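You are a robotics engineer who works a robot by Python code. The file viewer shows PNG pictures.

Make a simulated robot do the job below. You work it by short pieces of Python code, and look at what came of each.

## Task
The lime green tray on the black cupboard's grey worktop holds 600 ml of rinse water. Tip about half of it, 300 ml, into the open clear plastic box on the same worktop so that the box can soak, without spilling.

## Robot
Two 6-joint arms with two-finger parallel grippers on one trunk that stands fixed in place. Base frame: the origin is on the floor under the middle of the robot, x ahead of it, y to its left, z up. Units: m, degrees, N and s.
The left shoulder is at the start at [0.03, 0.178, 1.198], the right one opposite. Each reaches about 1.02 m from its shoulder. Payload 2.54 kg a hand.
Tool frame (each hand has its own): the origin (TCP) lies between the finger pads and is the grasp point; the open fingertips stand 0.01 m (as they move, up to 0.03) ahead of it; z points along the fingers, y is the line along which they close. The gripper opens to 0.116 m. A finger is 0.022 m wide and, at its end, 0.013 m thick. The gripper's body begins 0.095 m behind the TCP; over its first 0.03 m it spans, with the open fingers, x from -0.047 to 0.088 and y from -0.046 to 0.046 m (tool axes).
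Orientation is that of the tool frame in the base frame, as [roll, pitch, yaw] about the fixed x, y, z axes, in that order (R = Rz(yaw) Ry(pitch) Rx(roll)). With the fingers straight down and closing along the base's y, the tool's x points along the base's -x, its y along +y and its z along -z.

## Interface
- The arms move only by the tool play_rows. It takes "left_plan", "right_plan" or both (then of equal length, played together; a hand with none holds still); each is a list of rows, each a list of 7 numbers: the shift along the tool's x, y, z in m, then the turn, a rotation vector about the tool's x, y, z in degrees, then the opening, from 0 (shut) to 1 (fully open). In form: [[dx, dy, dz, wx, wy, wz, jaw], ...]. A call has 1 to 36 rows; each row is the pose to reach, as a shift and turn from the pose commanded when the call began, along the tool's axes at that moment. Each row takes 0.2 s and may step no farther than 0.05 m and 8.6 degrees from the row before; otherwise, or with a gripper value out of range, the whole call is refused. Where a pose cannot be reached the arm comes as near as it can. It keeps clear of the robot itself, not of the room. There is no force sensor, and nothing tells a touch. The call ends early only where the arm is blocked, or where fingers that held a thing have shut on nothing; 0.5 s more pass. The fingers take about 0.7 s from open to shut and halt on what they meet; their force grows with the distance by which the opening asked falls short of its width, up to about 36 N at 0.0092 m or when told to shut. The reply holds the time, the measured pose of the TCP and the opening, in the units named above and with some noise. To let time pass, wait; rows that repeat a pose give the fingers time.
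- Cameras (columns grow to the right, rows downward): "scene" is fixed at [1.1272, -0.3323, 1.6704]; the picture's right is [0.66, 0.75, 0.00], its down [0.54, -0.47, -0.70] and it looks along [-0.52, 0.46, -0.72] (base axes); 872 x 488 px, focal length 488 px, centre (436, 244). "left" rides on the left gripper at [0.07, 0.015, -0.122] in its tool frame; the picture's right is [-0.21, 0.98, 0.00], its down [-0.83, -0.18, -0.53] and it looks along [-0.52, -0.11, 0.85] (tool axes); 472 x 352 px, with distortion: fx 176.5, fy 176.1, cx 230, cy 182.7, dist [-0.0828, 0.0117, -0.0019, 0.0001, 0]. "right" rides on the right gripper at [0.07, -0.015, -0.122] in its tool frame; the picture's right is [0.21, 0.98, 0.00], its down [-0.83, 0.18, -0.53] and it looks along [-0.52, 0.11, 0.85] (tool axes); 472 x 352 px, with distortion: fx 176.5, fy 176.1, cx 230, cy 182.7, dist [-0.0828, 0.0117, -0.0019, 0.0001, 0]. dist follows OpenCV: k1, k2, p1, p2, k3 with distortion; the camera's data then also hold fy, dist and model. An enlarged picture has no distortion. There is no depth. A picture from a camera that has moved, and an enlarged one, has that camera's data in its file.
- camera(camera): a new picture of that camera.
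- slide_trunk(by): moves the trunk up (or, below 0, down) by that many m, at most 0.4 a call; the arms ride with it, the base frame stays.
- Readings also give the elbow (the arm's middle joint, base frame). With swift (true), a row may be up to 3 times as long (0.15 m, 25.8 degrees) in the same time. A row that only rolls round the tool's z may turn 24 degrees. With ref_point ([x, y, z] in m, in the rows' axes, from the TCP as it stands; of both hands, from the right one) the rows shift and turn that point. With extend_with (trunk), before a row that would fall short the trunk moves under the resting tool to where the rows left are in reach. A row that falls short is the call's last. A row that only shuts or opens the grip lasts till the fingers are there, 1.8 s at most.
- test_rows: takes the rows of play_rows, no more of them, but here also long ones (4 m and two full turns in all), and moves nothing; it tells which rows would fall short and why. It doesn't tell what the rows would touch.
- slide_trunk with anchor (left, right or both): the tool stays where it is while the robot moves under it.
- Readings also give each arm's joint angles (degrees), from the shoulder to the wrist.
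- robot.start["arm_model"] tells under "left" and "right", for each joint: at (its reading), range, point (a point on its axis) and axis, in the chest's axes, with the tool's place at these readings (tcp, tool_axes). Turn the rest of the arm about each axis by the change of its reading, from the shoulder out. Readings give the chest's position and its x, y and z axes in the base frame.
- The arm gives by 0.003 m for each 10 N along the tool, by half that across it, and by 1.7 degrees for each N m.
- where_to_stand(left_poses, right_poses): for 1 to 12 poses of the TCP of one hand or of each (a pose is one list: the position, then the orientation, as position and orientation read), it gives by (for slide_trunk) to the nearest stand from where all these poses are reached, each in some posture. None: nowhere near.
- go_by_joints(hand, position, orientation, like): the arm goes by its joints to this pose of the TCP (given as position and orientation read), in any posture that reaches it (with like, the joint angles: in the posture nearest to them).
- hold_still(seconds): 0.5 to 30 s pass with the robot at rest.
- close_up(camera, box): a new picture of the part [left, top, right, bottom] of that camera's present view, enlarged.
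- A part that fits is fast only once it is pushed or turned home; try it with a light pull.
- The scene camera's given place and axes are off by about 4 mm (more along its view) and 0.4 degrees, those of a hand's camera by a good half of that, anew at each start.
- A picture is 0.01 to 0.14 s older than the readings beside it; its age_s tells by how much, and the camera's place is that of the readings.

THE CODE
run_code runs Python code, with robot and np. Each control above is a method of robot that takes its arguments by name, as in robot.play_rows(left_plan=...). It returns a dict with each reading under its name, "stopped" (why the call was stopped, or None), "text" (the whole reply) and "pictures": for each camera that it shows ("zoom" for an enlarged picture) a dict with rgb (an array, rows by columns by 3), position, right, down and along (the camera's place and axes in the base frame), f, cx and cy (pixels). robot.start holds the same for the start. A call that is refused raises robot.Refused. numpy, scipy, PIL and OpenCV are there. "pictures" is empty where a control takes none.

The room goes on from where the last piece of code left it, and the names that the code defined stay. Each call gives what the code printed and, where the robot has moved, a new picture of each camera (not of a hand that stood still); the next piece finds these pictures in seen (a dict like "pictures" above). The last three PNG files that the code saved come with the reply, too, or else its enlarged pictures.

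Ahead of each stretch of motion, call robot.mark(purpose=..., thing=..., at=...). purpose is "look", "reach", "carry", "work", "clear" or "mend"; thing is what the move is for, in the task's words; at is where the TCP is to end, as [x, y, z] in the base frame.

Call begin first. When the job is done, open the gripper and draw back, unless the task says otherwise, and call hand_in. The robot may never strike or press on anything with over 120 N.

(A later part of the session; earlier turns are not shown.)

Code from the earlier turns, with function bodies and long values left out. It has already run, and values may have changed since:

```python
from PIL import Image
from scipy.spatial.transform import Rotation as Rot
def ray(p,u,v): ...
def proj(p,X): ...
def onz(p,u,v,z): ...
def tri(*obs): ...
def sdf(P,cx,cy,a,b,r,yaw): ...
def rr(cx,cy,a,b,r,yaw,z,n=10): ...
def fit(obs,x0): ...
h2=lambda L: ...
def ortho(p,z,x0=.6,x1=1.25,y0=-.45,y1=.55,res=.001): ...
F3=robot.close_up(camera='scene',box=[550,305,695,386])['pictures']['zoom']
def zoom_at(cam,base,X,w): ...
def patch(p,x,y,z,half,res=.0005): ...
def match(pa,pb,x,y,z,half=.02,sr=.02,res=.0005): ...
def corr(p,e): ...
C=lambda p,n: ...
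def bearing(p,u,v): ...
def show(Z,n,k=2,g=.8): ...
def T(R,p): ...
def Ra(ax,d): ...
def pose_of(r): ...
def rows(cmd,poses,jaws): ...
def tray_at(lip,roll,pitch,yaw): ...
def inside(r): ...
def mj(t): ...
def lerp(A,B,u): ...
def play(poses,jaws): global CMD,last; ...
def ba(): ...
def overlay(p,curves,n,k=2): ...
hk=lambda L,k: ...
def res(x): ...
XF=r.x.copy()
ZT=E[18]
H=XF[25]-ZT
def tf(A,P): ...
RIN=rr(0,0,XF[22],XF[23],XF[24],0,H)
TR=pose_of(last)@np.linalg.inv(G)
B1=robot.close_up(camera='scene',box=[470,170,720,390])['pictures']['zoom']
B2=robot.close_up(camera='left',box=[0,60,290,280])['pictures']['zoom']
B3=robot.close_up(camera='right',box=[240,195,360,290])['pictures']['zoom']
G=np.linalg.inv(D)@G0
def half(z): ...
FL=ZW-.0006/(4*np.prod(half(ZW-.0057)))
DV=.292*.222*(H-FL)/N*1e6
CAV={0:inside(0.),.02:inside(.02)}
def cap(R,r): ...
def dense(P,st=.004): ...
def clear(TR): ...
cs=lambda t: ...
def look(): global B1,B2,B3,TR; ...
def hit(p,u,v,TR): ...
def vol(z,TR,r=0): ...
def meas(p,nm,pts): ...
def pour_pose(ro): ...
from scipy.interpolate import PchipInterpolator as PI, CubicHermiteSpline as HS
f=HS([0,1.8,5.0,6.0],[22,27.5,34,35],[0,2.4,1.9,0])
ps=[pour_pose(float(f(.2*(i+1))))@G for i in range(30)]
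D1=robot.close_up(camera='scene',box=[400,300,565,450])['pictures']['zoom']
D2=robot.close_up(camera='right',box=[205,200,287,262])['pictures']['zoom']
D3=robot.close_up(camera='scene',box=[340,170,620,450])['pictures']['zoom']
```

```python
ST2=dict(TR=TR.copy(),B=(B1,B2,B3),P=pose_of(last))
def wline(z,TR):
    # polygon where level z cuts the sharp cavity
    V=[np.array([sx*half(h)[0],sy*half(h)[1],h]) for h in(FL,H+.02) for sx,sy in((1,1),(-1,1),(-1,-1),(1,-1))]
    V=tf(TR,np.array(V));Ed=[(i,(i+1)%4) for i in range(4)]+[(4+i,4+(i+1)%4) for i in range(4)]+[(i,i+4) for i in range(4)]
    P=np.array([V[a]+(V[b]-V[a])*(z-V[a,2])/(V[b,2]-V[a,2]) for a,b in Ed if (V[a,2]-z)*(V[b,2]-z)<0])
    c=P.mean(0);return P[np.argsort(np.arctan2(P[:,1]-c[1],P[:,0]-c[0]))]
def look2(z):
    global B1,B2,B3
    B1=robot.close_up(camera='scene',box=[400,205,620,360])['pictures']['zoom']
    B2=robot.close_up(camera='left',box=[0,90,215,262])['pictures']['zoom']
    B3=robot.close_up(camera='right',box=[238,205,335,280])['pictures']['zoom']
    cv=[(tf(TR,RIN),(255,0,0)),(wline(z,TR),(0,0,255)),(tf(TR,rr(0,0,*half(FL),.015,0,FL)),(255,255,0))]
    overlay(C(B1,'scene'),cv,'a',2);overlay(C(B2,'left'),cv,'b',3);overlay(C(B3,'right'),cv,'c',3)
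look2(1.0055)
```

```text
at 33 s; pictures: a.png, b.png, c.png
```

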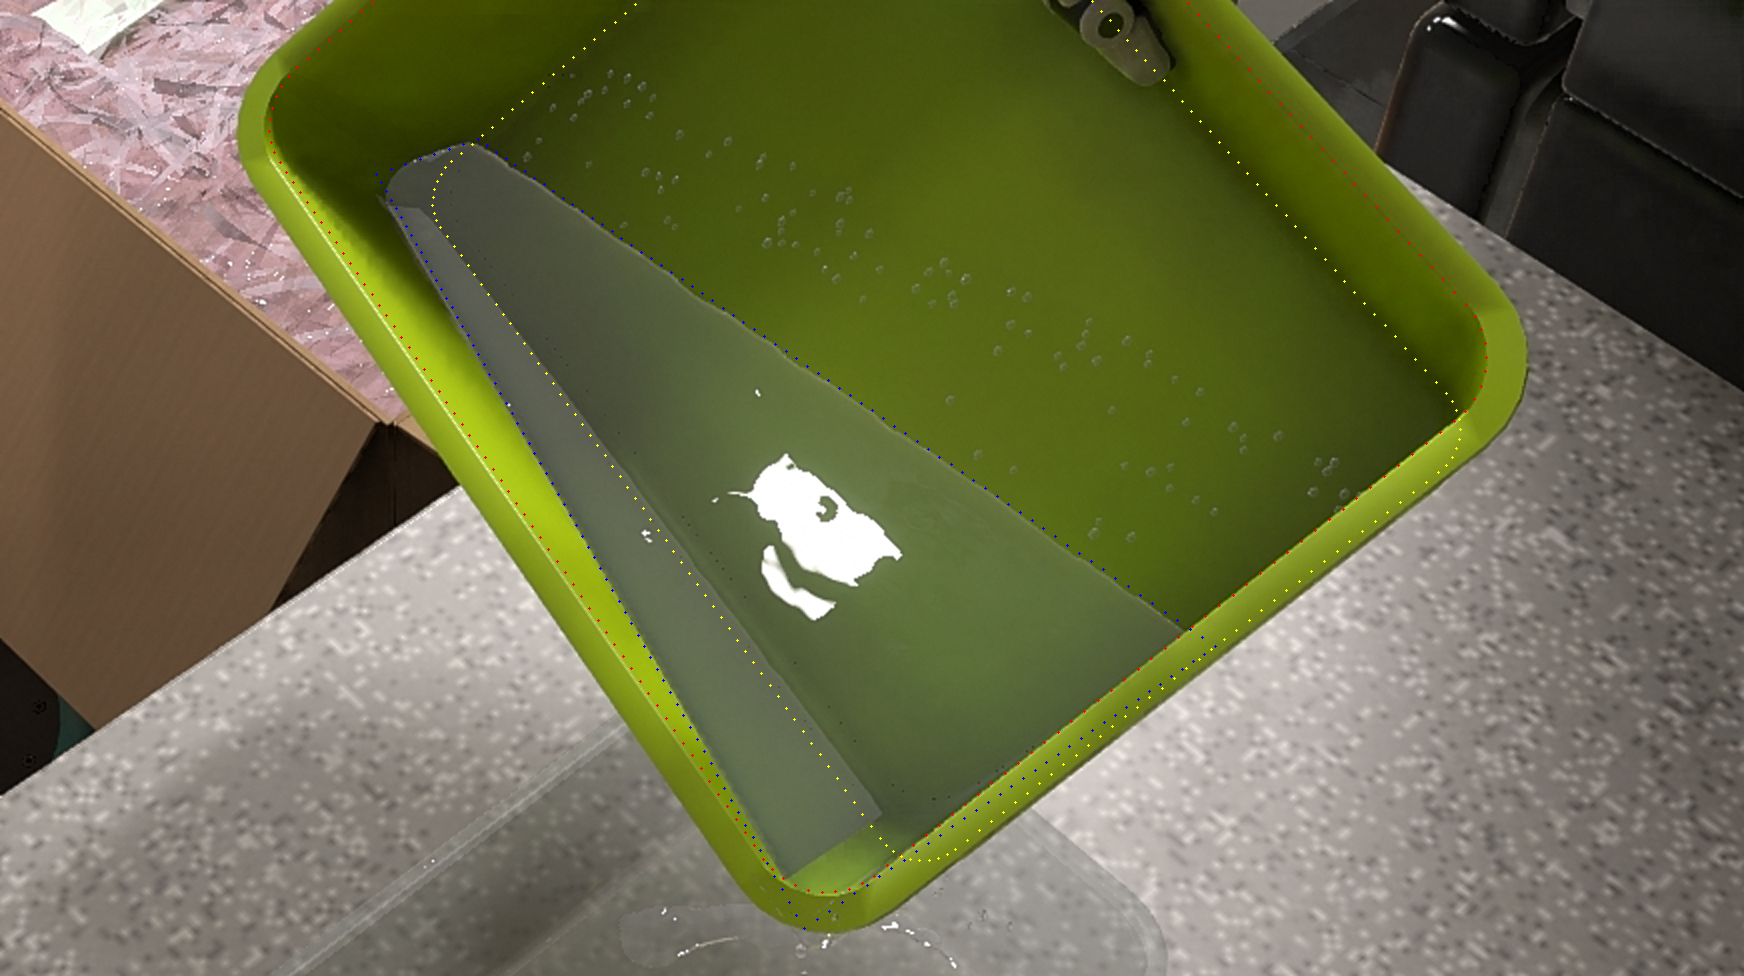

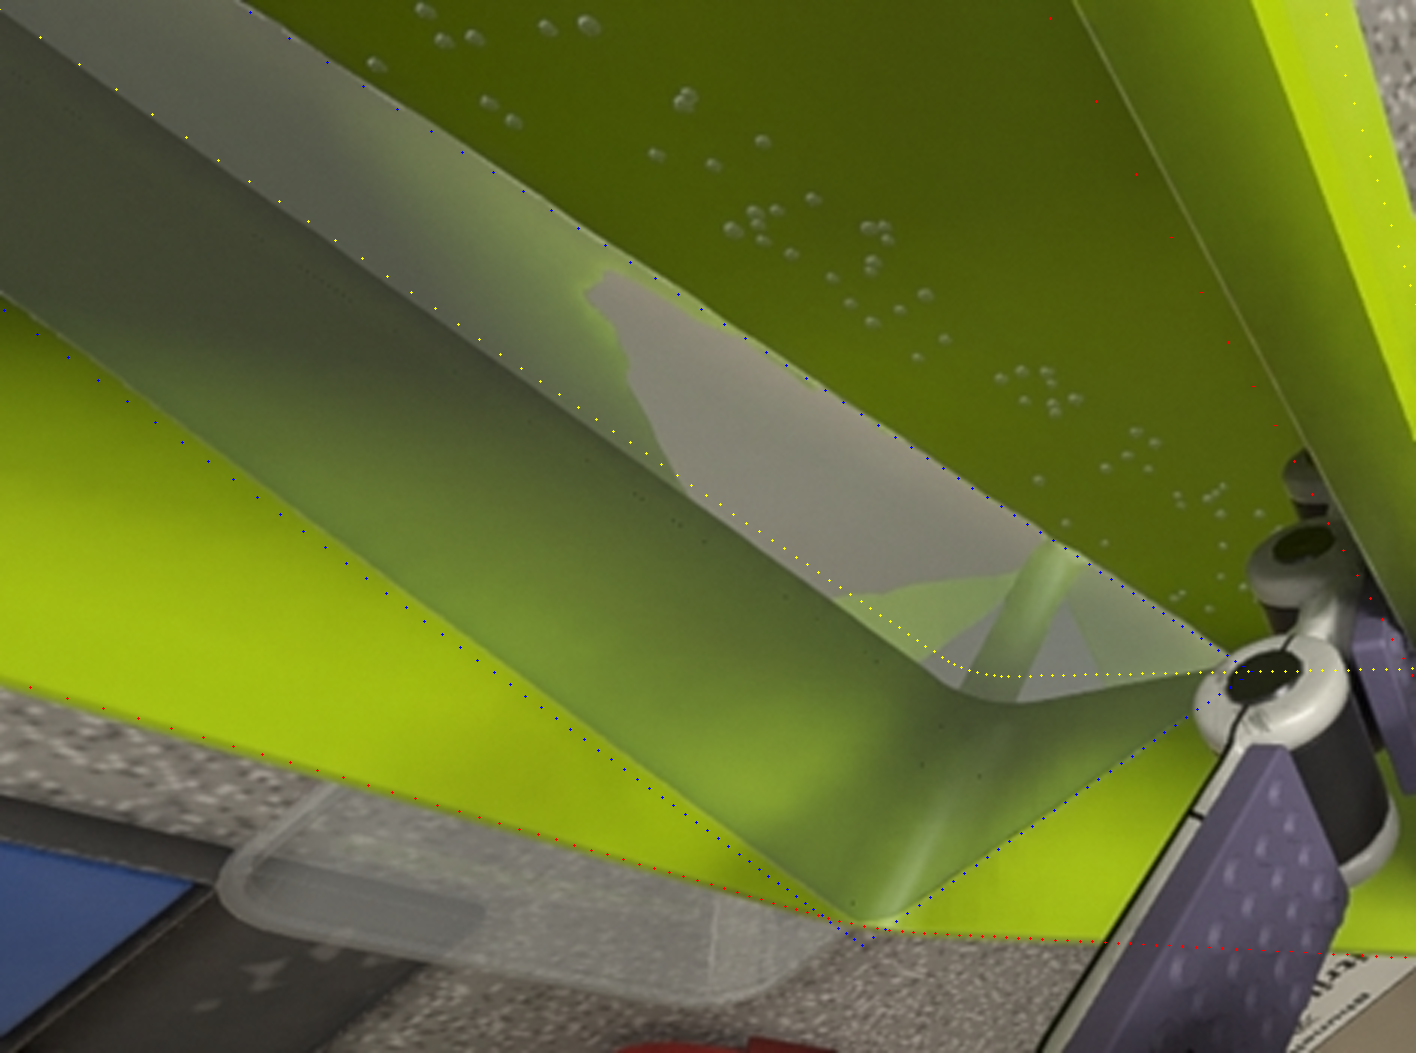

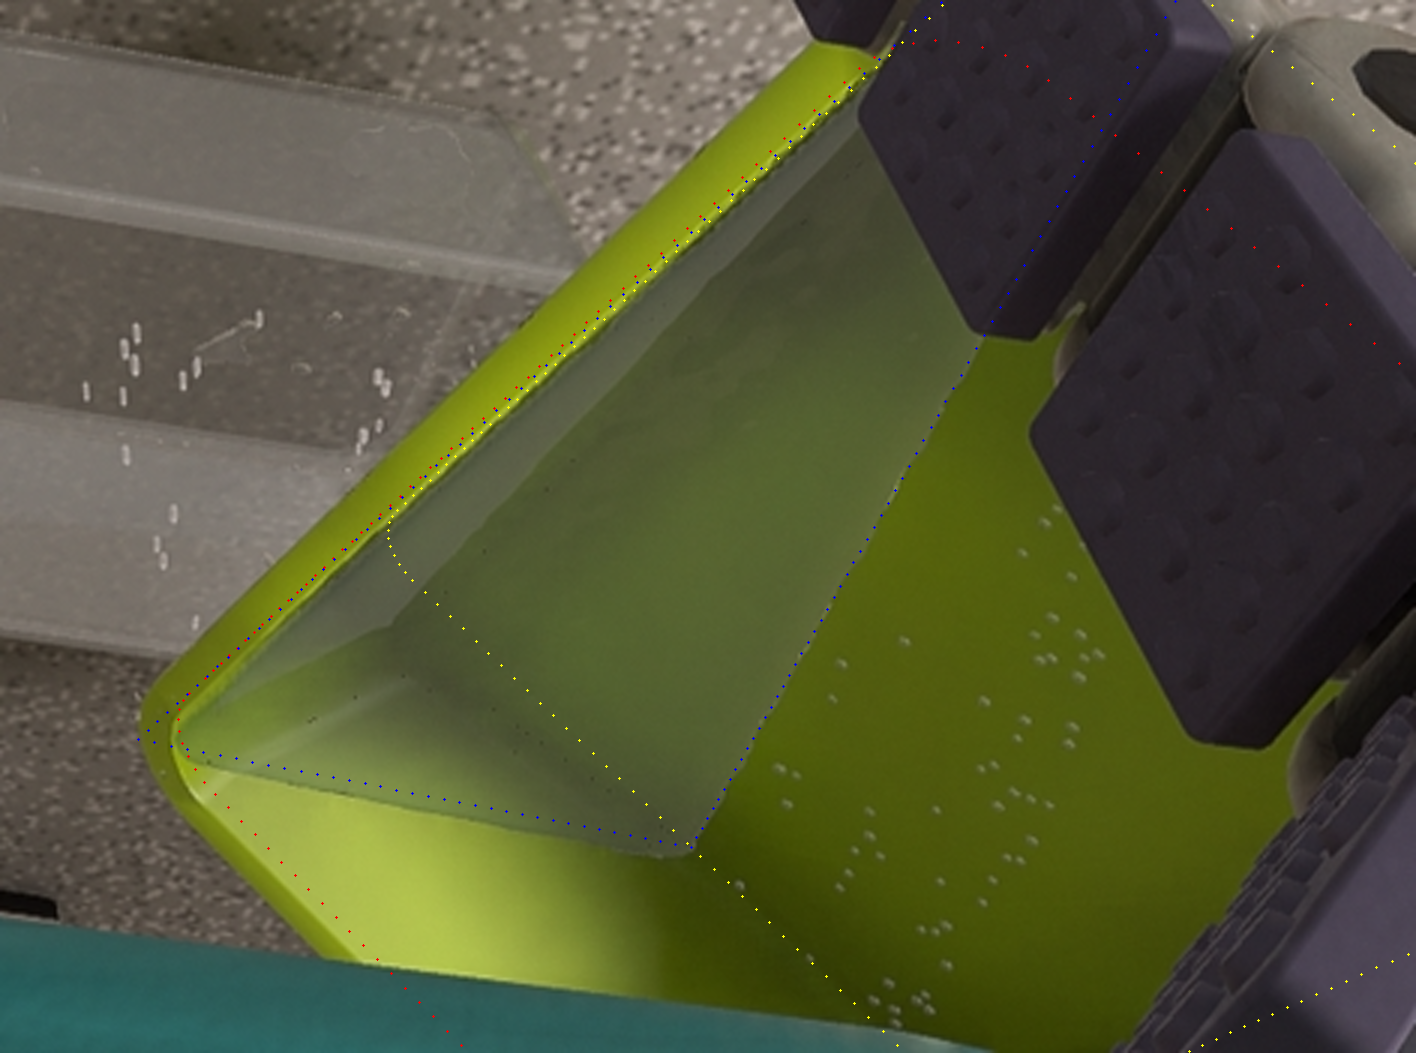

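```python
ST3=dict(TR=TR.copy(),B=(B1,B2,B3),D=(D1,D2))
def pour_pose2(ro,y): return tray_at([.868,y,1.014-(ro-22)*.00085-max(0,ro-35)*.0004],ro,10,-10)
f=HS([0,.8,3.0,4.0],[35,36.6,41.8,43],[0,2.6,2.2,0])
trs=[pour_pose2(float(f(.2*(i+1))),.018-.02*cs((i+1)/20)) for i in range(20)]
print(min(clear(A) for A in trs));ps=[A@G for A in trs]
robot.mark(purpose='work',thing='rinse water into the clear plastic box',at=ps[-1][:3,3].tolist())
play(ps,0)
TR=pose_of(last)@np.linalg.inv(G)
print('tray',Rot.from_matrix(TR[:3,:3]).as_euler('xyz',degrees=True),cap(TR[:3,:3],.02),tf(TR,RIN)[:,2].min())
D1=robot.close_up(camera='scene',box=[400,300,565,450])['pictures']['zoom']
D2=robot.close_up(camera='right',box=[205,200,287,262])['pictures']['zoom']
show(D1,'a',2,1);show(D2,'b',3,1)
```

```text
0.016577089820010073
t: 38.3
left_position: [0.7736, 0.1978, 1.1416]
left_orientation: [146.8, 10.3, 157.2]
left_width: 0.003
left_joint angles: [-7.7, 44.7, 0.0, 108.2, -30.8, 73.1, -7.4]
left_elbow: [0.2774, 0.1458, 1.4485]
right_position: [0.4695, -0.1264, 1.214]
right_orientation: [180.0, 0.0, 180.0]
right_width: 0.1158
right_joint angles: [-6.8, 3.9, 0.0, 105.9, 0.0, 89.9, 6.8]
right_elbow: [0.0544, -0.176, 1.5535]
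left joints allow a turn about the tool's z of: [160.0, -180.0]
trunk travel left (down, up): [-0.246, 0.294]
chest position: [0.0052, 0.0006, 1.1964]
chest axes: [[1.0, 0.0, -0.0038], [0.0, 1.0, 0.0], [0.0038, 0.0, 1.0]]
off [-0.0004 -0.0009 -0.0013] [-0.1924 -0.2068  0.257 ]
tray [42.8436  9.7632 -9.7699] 315.4321429123409 0.9950459533876059
at 39 s; pictures: scene, left, a.png, b.png
```

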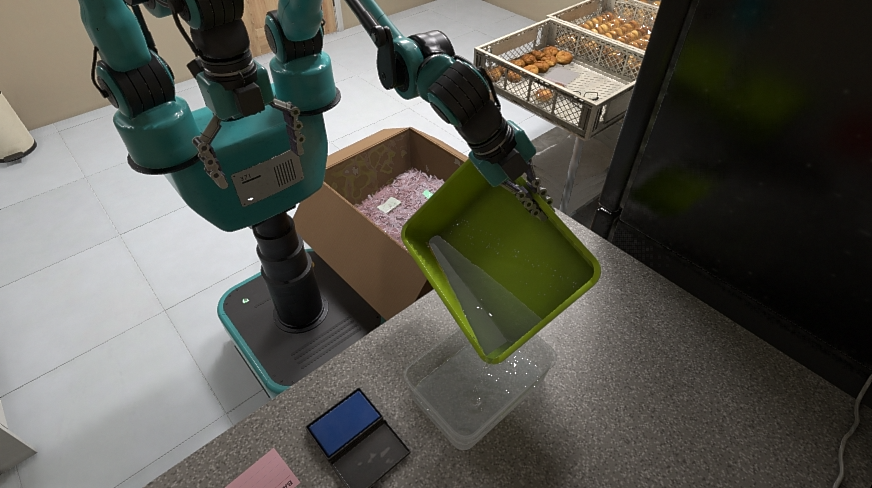

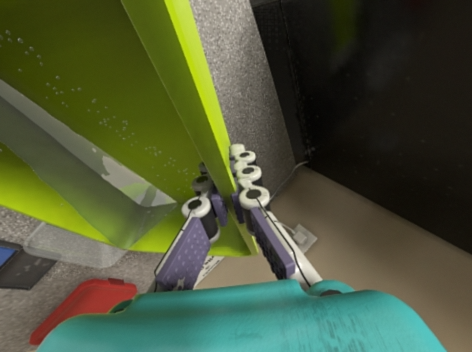

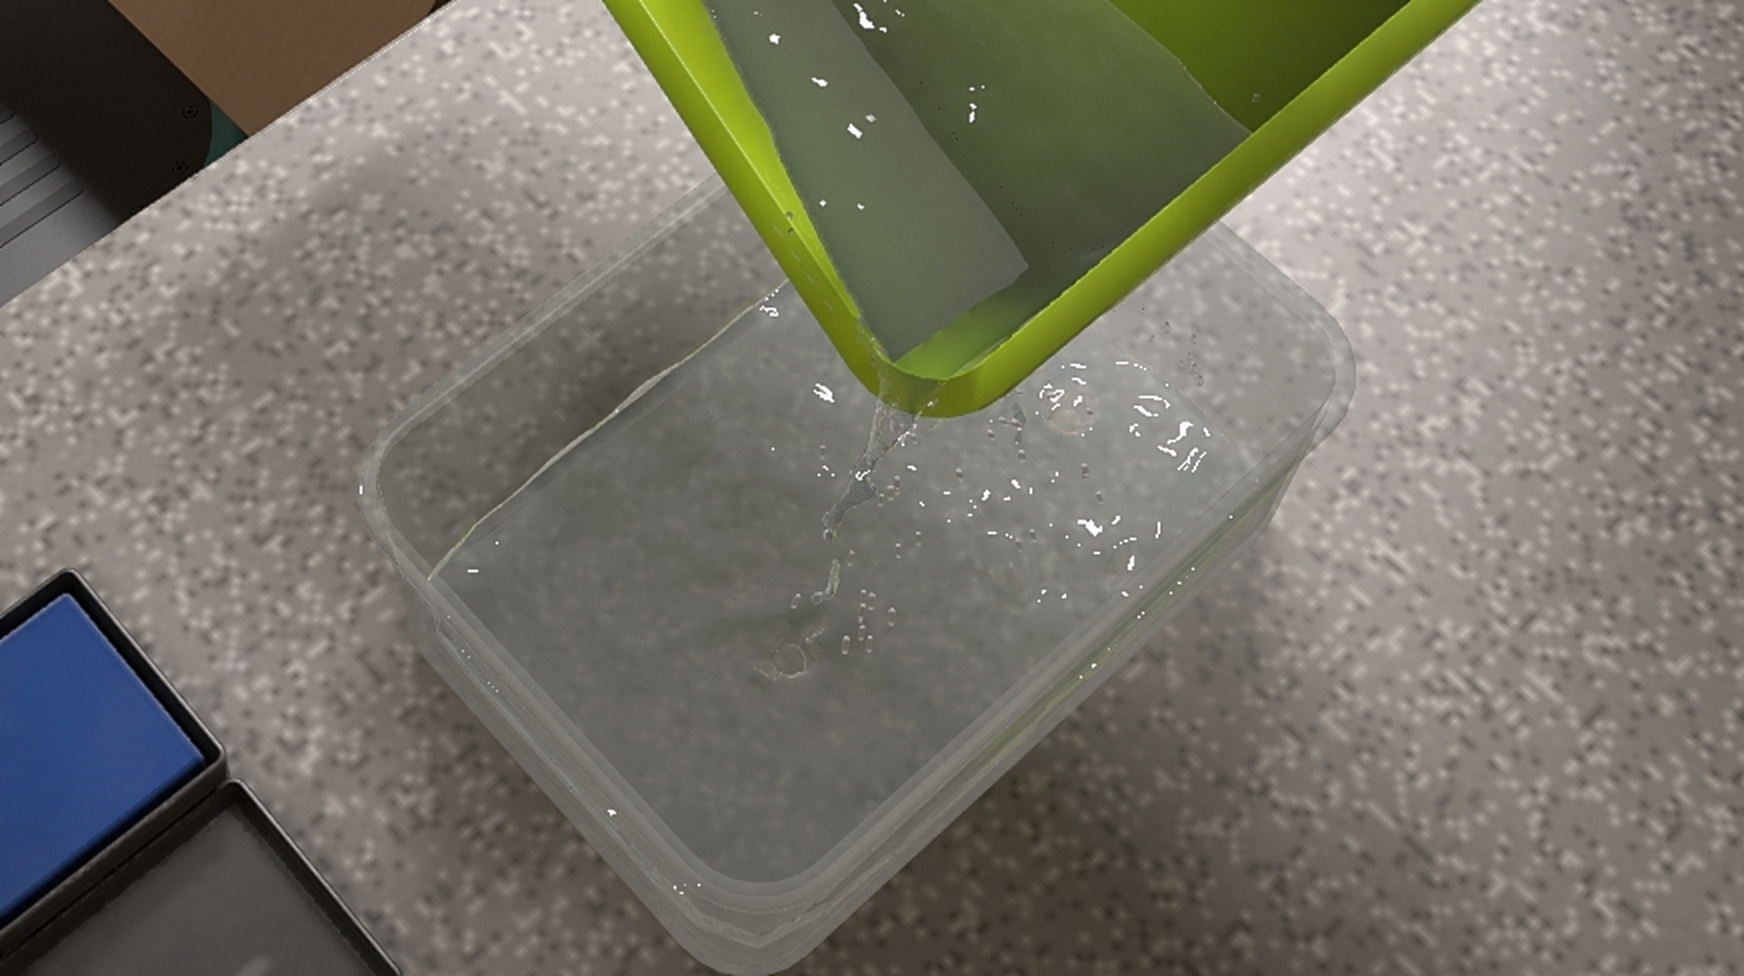

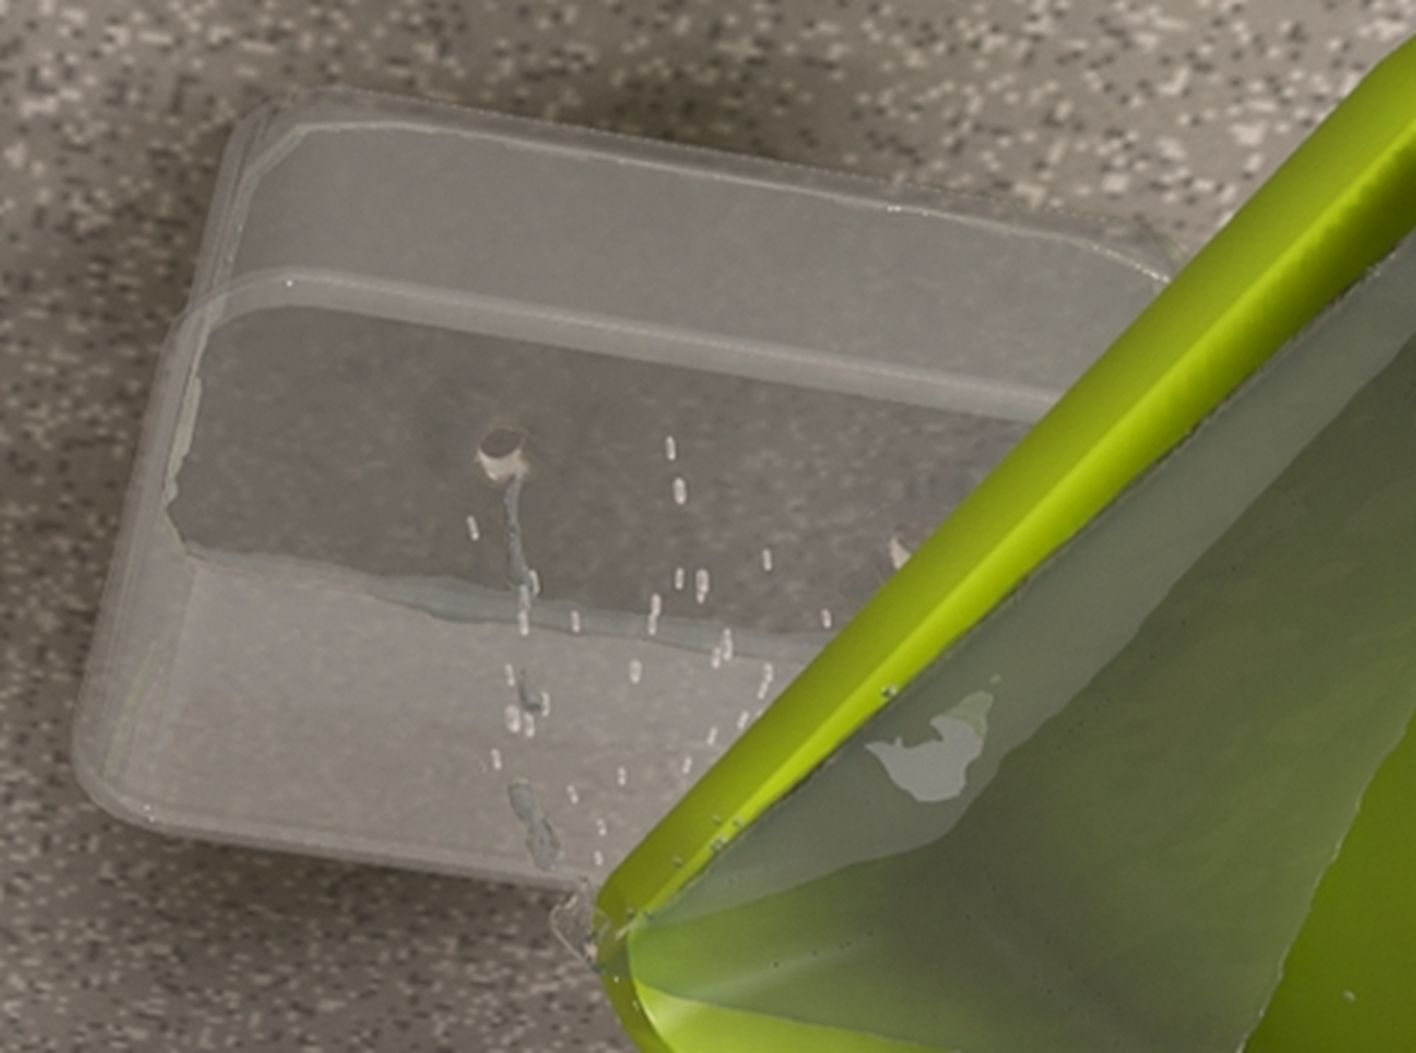

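```python
look2(tf(TR,RIN)[:,2].min())
D1=robot.close_up(camera='scene',box=[400,300,565,450])['pictures']['zoom']
D2=robot.close_up(camera='right',box=[205,200,287,262])['pictures']['zoom']
```

```text
at 45 s; pictures: a.png, b.png, c.png
```

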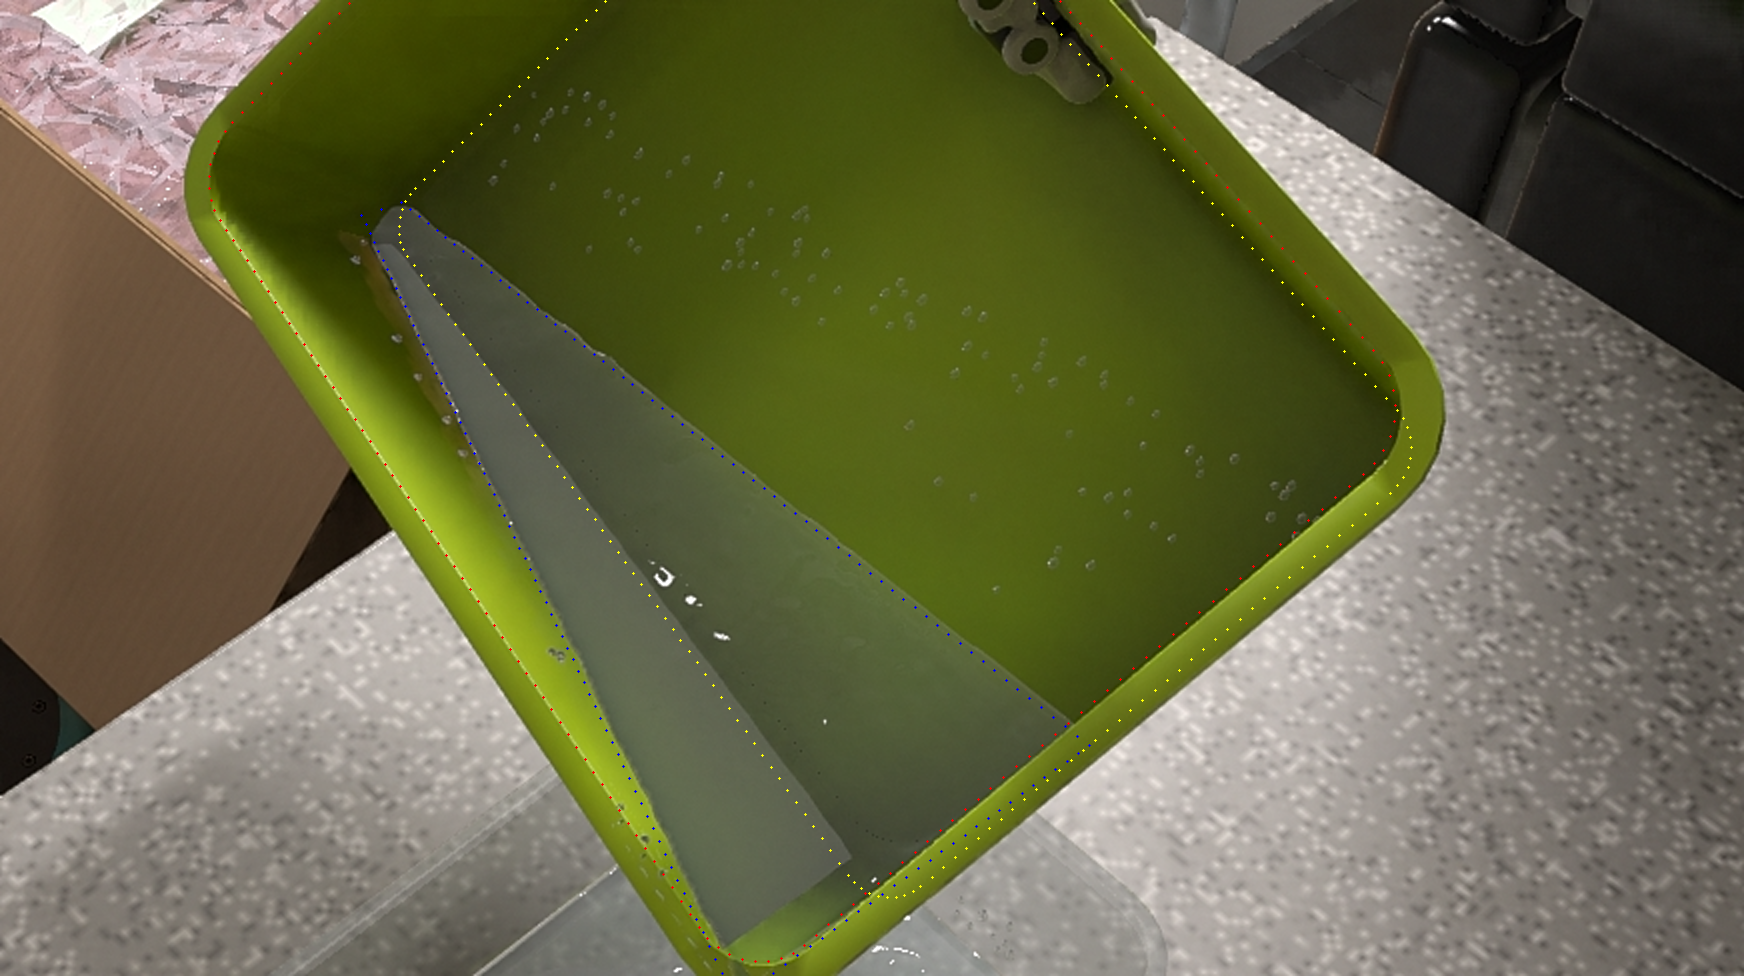

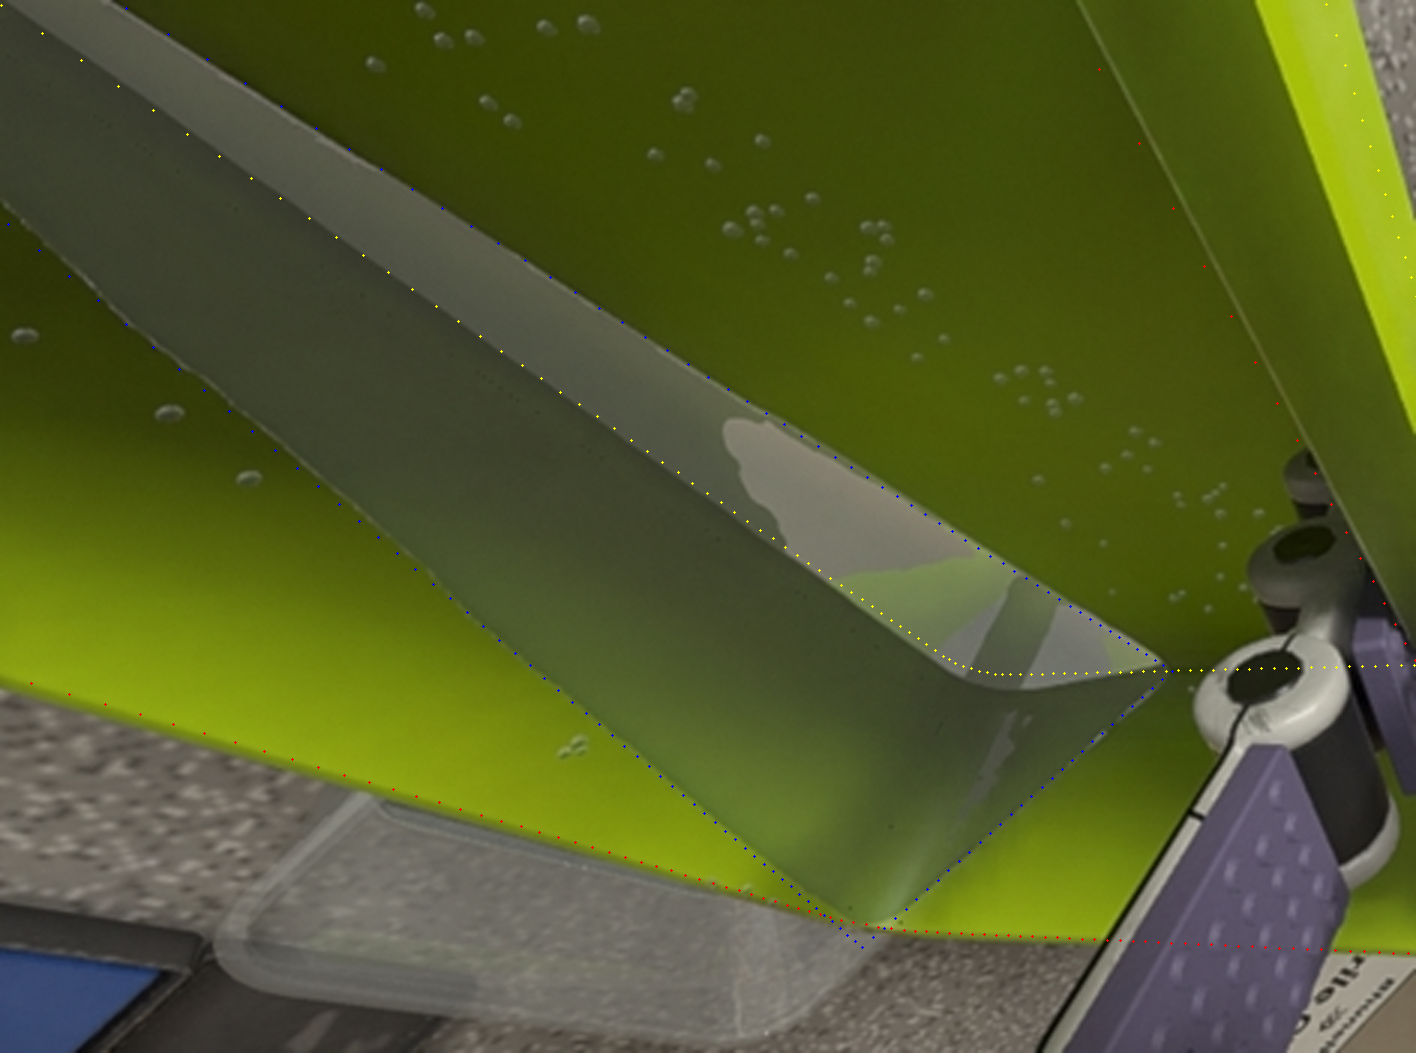

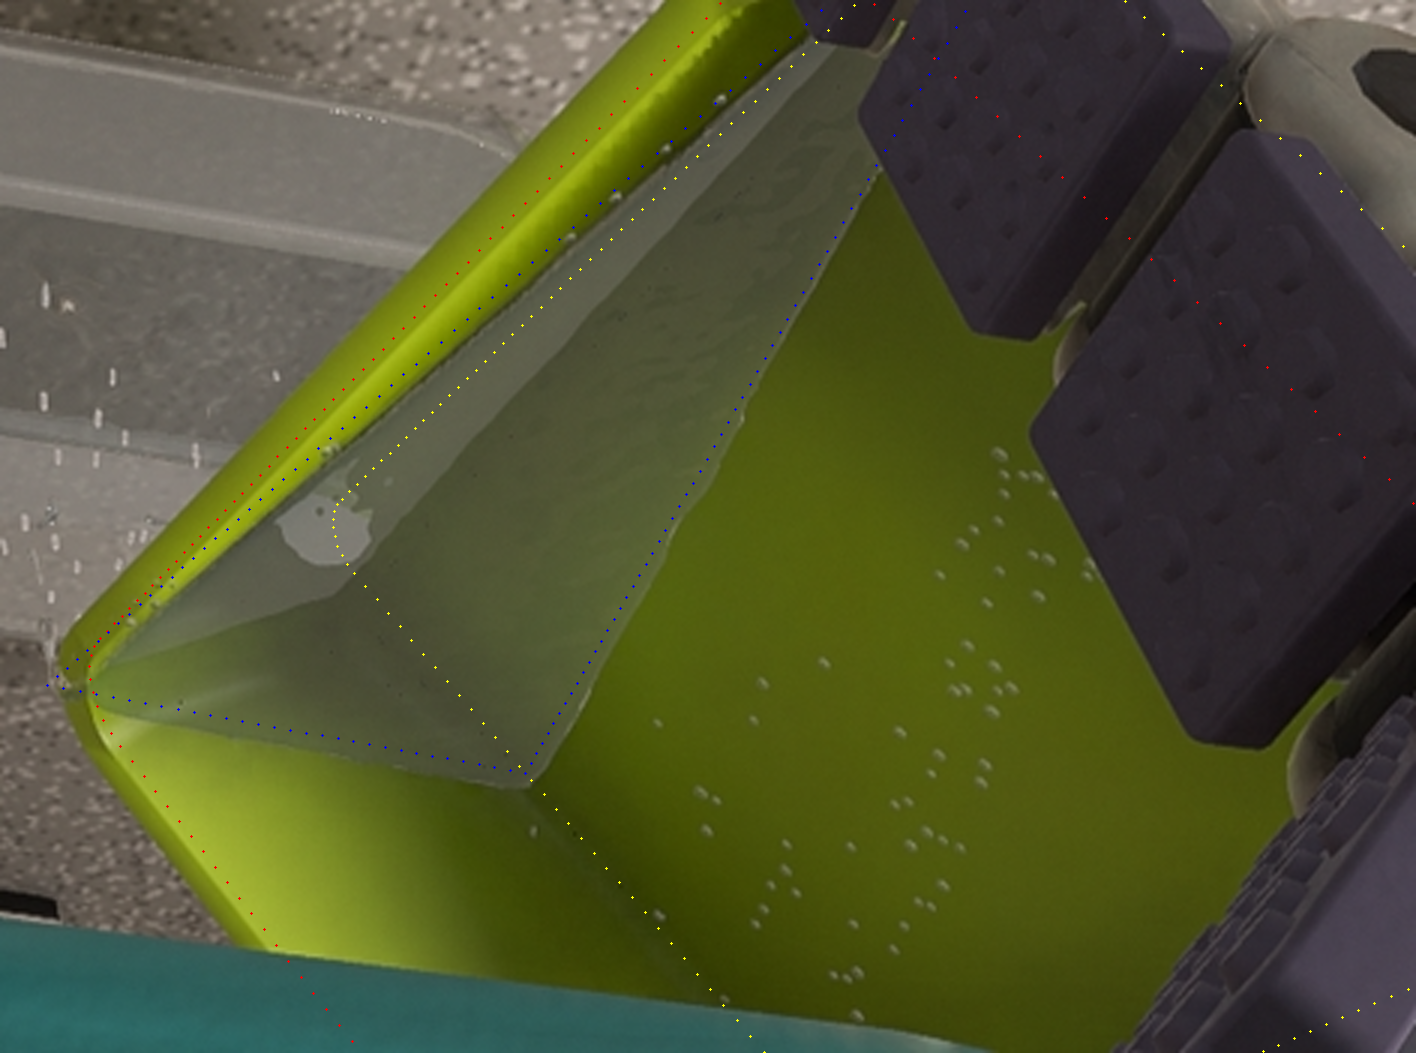

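```python
D1=robot.close_up(camera='scene',box=[400,300,565,450])['pictures']['zoom']
D2=robot.close_up(camera='right',box=[205,200,287,262])['pictures']['zoom']
D4=robot.close_up(camera='scene',box=[390,370,535,451])['pictures']['zoom']
def showc(Z,n,k=2,lo=70,hi=165):
    H_,W=Z['rgb'].shape[:2]
    Image.fromarray(np.clip(255*(Z['rgb']-float(lo))/(hi-lo),0,255).astype(np.uint8)).resize((W*k,H_*k),Image.LANCZOS).save(n+'.png')
showc(D1,'a');showc(D2,'b',3);showc(D4,'c')
```

```text
at 47 s; pictures: a.png, b.png, c.png
```

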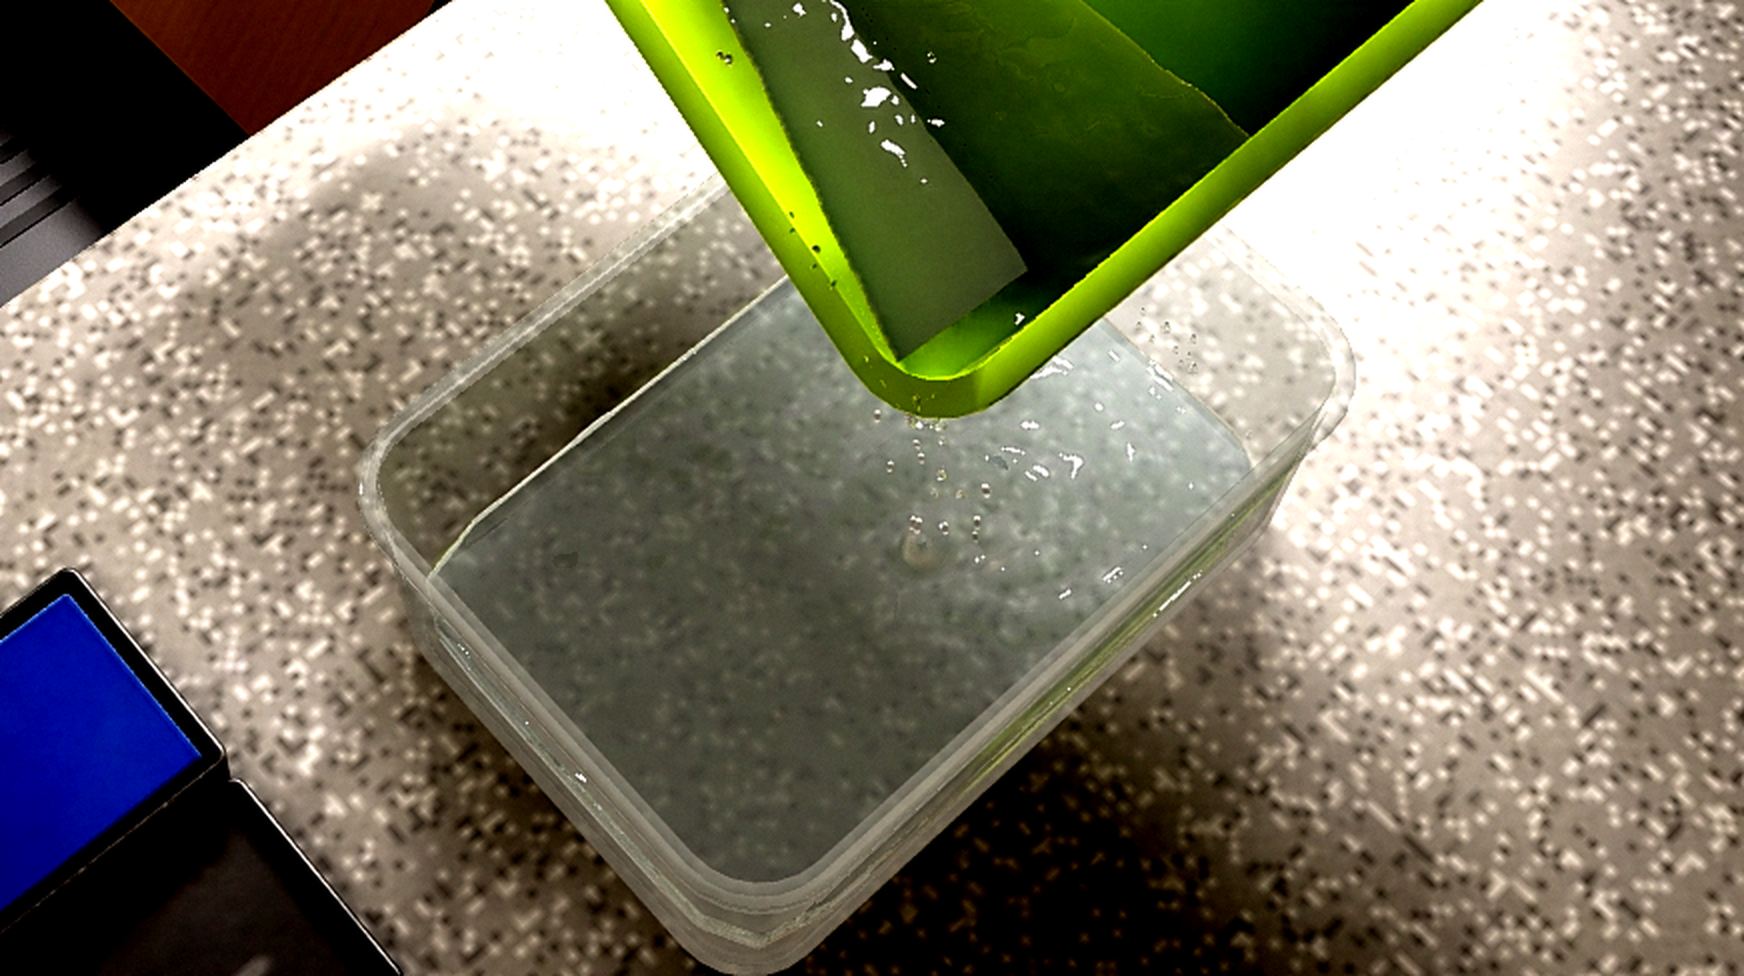

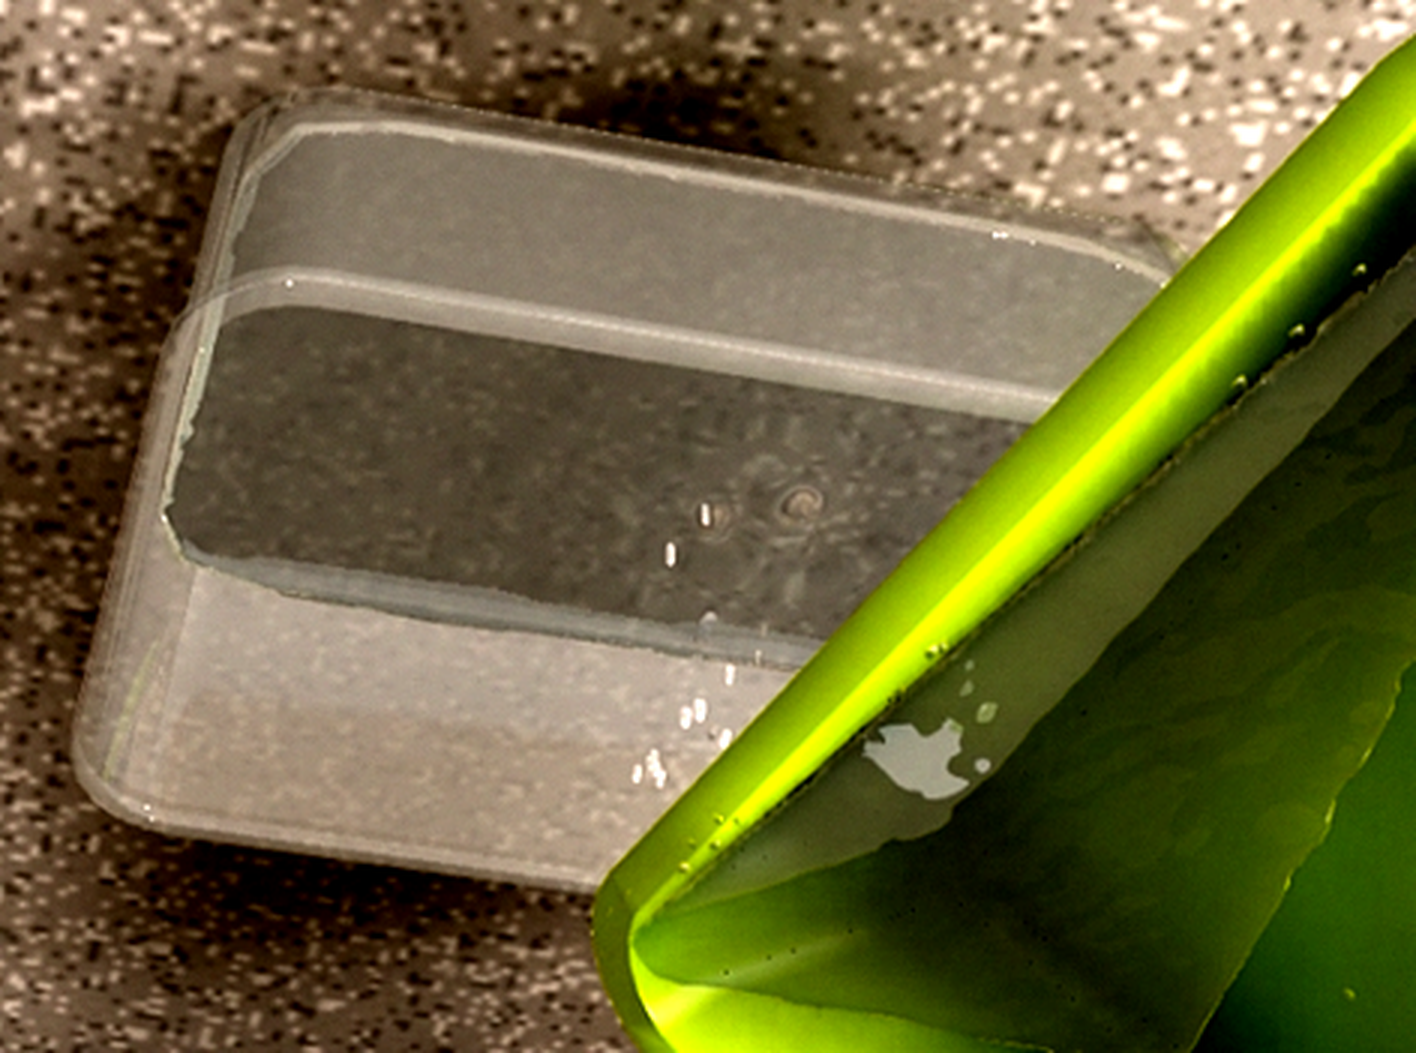

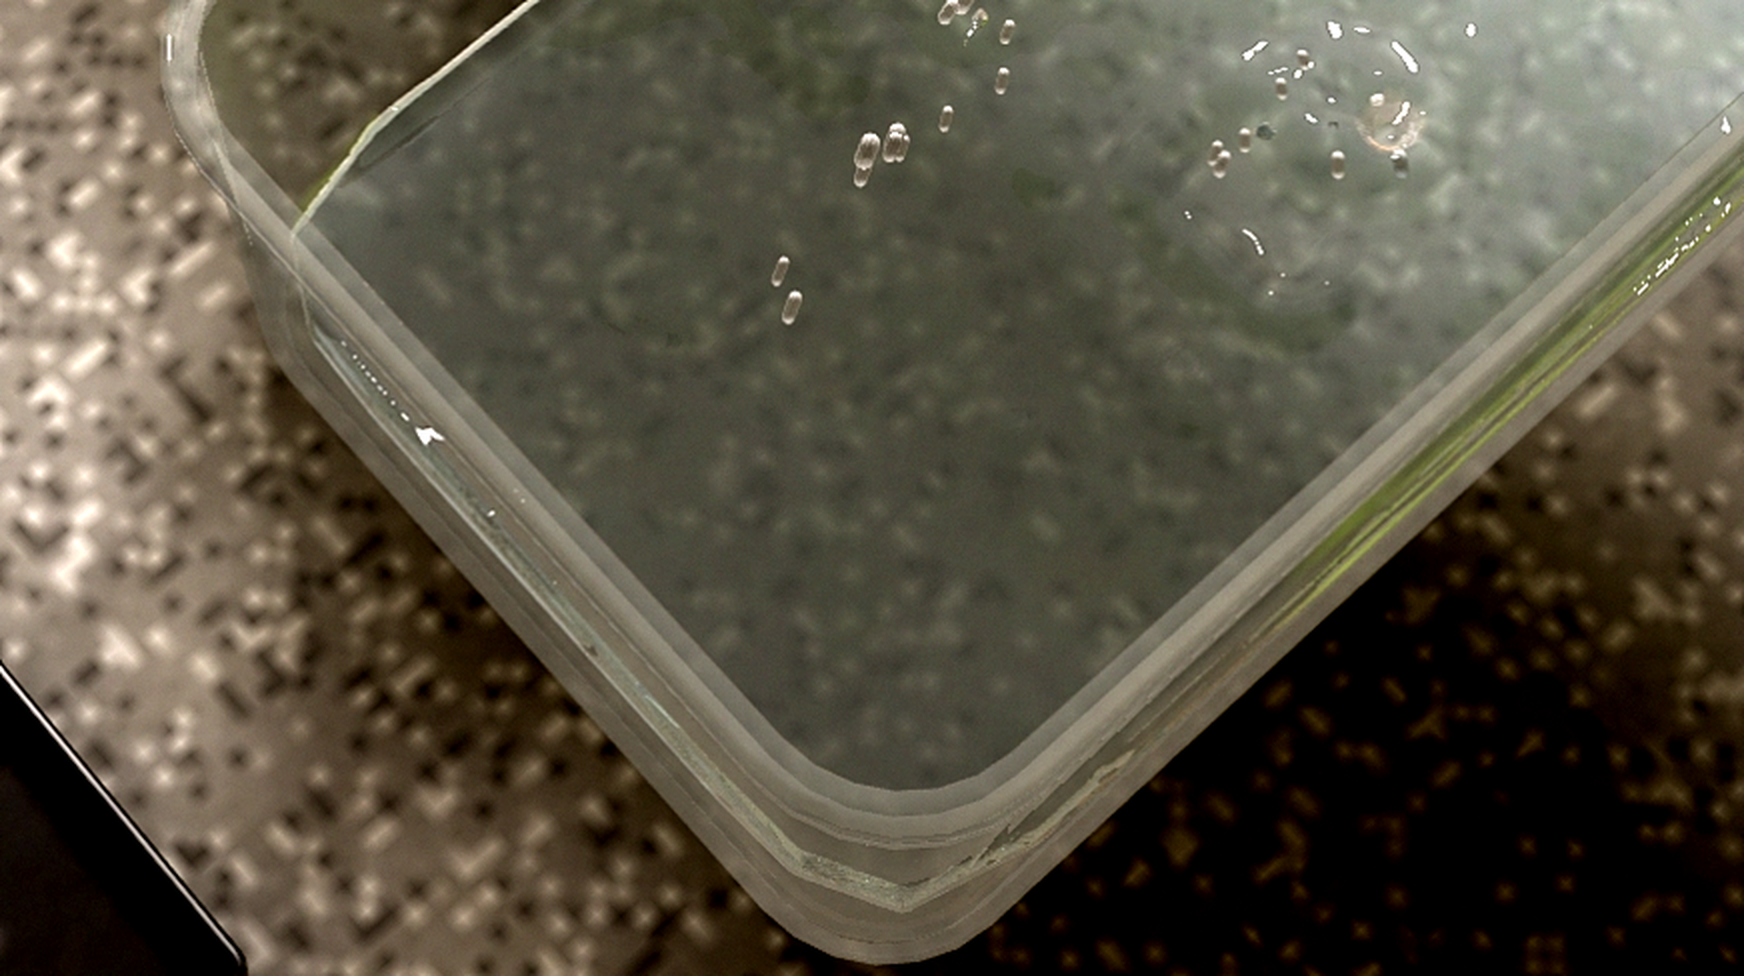

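```python
ST4=dict(TR=TR.copy(),B=(B1,B2,B3),D=(D1,D2,D4))
c1,c2,c4=C(D1,'scene'),C(D2,'right'),C(D4,'scene')
for a,b in [((293,232),(294,126)),((903,912),(184,560)),((372,122),(380,121)),((800,868),(162,510))]:
    print(tri((c4,*hk([a],2)[0]),(c2,*hk([b],3)[0])))
for x,y in [(.81,-.128),(.86,-.13),(.9,-.13)]:
    X=[x,y,ZT];dx,dy,c=match(c1,c2,x,y,ZT,.01,.006)
    print(round(float(c),2),tri((c1,*proj(c1,X)[0]),(c2,*proj(c2,[x+dx,y+dy,ZT])[0])))
xq,r=fit([(c1,h2([(475,517),(600,420),(780,281),(1110,322),(1225,422)])),(c4,h2([(372,122),(530,0),(293,232),(330,365),(600,665),(800,868),(903,912),(1020,850),(1130,765)])),
 (c2,hk([(380,121),(700,170),(1060,236),(294,126),(243,172),(197,340),(162,510),(184,560),(300,597),(550,635),(790,668)],3))],[.847,.009,.068,.1,.02,0,.882])
print(xq,r,'area',4*xq[2]*xq[3]-.86*xq[4]**2,ZT)
# outer bottom outline
xo,r=fit([(c4,h2([(300,395),(520,650),(765,912),(880,965),(990,925),(1300,645),(1700,272)])),(c2,hk([(340,87),(700,150),(1050,212),(235,125),(205,250)],3))],[.847,.009,.068,.1,.02,0,.87]);print(xo,r)
# water prism at the tray's corner at the start
cF=C(F3,'scene');top=onz(cF,322.5,404,XF[29]);print(top,[ (d,onz(cF,313,419,XF[29]-d)) for d in (.009,.011,.013,.015)])
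meas(B1,'scene',[(500,272),(700,432),(900,590),(1060,712)])
```

```text
(array([ 0.7819, -0.0862,  0.8808]), [0.0, 0.0])
(array([ 0.9119, -0.0869,  0.8816]), [0.0006, 0.0006])
(array([ 0.7763, -0.0681,  0.8818]), [0.0014, 0.0014])
(array([ 0.8983, -0.0937,  0.8807]), [0.0001, 0.0001])
0.95 (array([ 0.8106, -0.128 ,  0.871 ]), [0.0004, 0.0004])
0.44 (array([ 0.8605, -0.1297,  0.8709]), [0.0007, 0.0007])
1.0 (array([ 0.8987, -0.1327,  0.8663]), [0.0034, 0.0034])
[0.8467 0.008  0.0709 0.103  0.0243 0.0025 0.8815] [ 0.0001 -0.0001 -0.0006  0.     -0.     -0.0002 -0.0005 -0.0004  0.0003
  0.0006 -0.0005  0.0006 -0.0017 -0.0001 -0.0001  0.0014  0.0002  0.0003
 -0.0004  0.0003 -0.0007  0.0002  0.0008  0.0009 -0.0002] area 0.02871544917140103 0.8695463759333171
[ 0.8504  1.9899  0.0686  2.0877  0.0215 -0.0008  0.868 ] [ 0.0005  0.0008 -0.0004 -0.0004 -0.      0.0004 -0.0001  0.0001  0.
 -0.0003  0.0002 -0.0009]
[0.9805 0.1878 0.8849] [(0.009, array([0.98  , 0.1874, 0.8759])), (0.011, array([0.9797, 0.1887, 0.8739])), (0.013, array([0.9793, 0.19  , 0.8719])), (0.015, array([0.9789, 0.1913, 0.8699]))]
scene [0.9964 0.996  0.996  0.9966] 347 340
at 47 s; pictures: none, as the robot has not moved
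```

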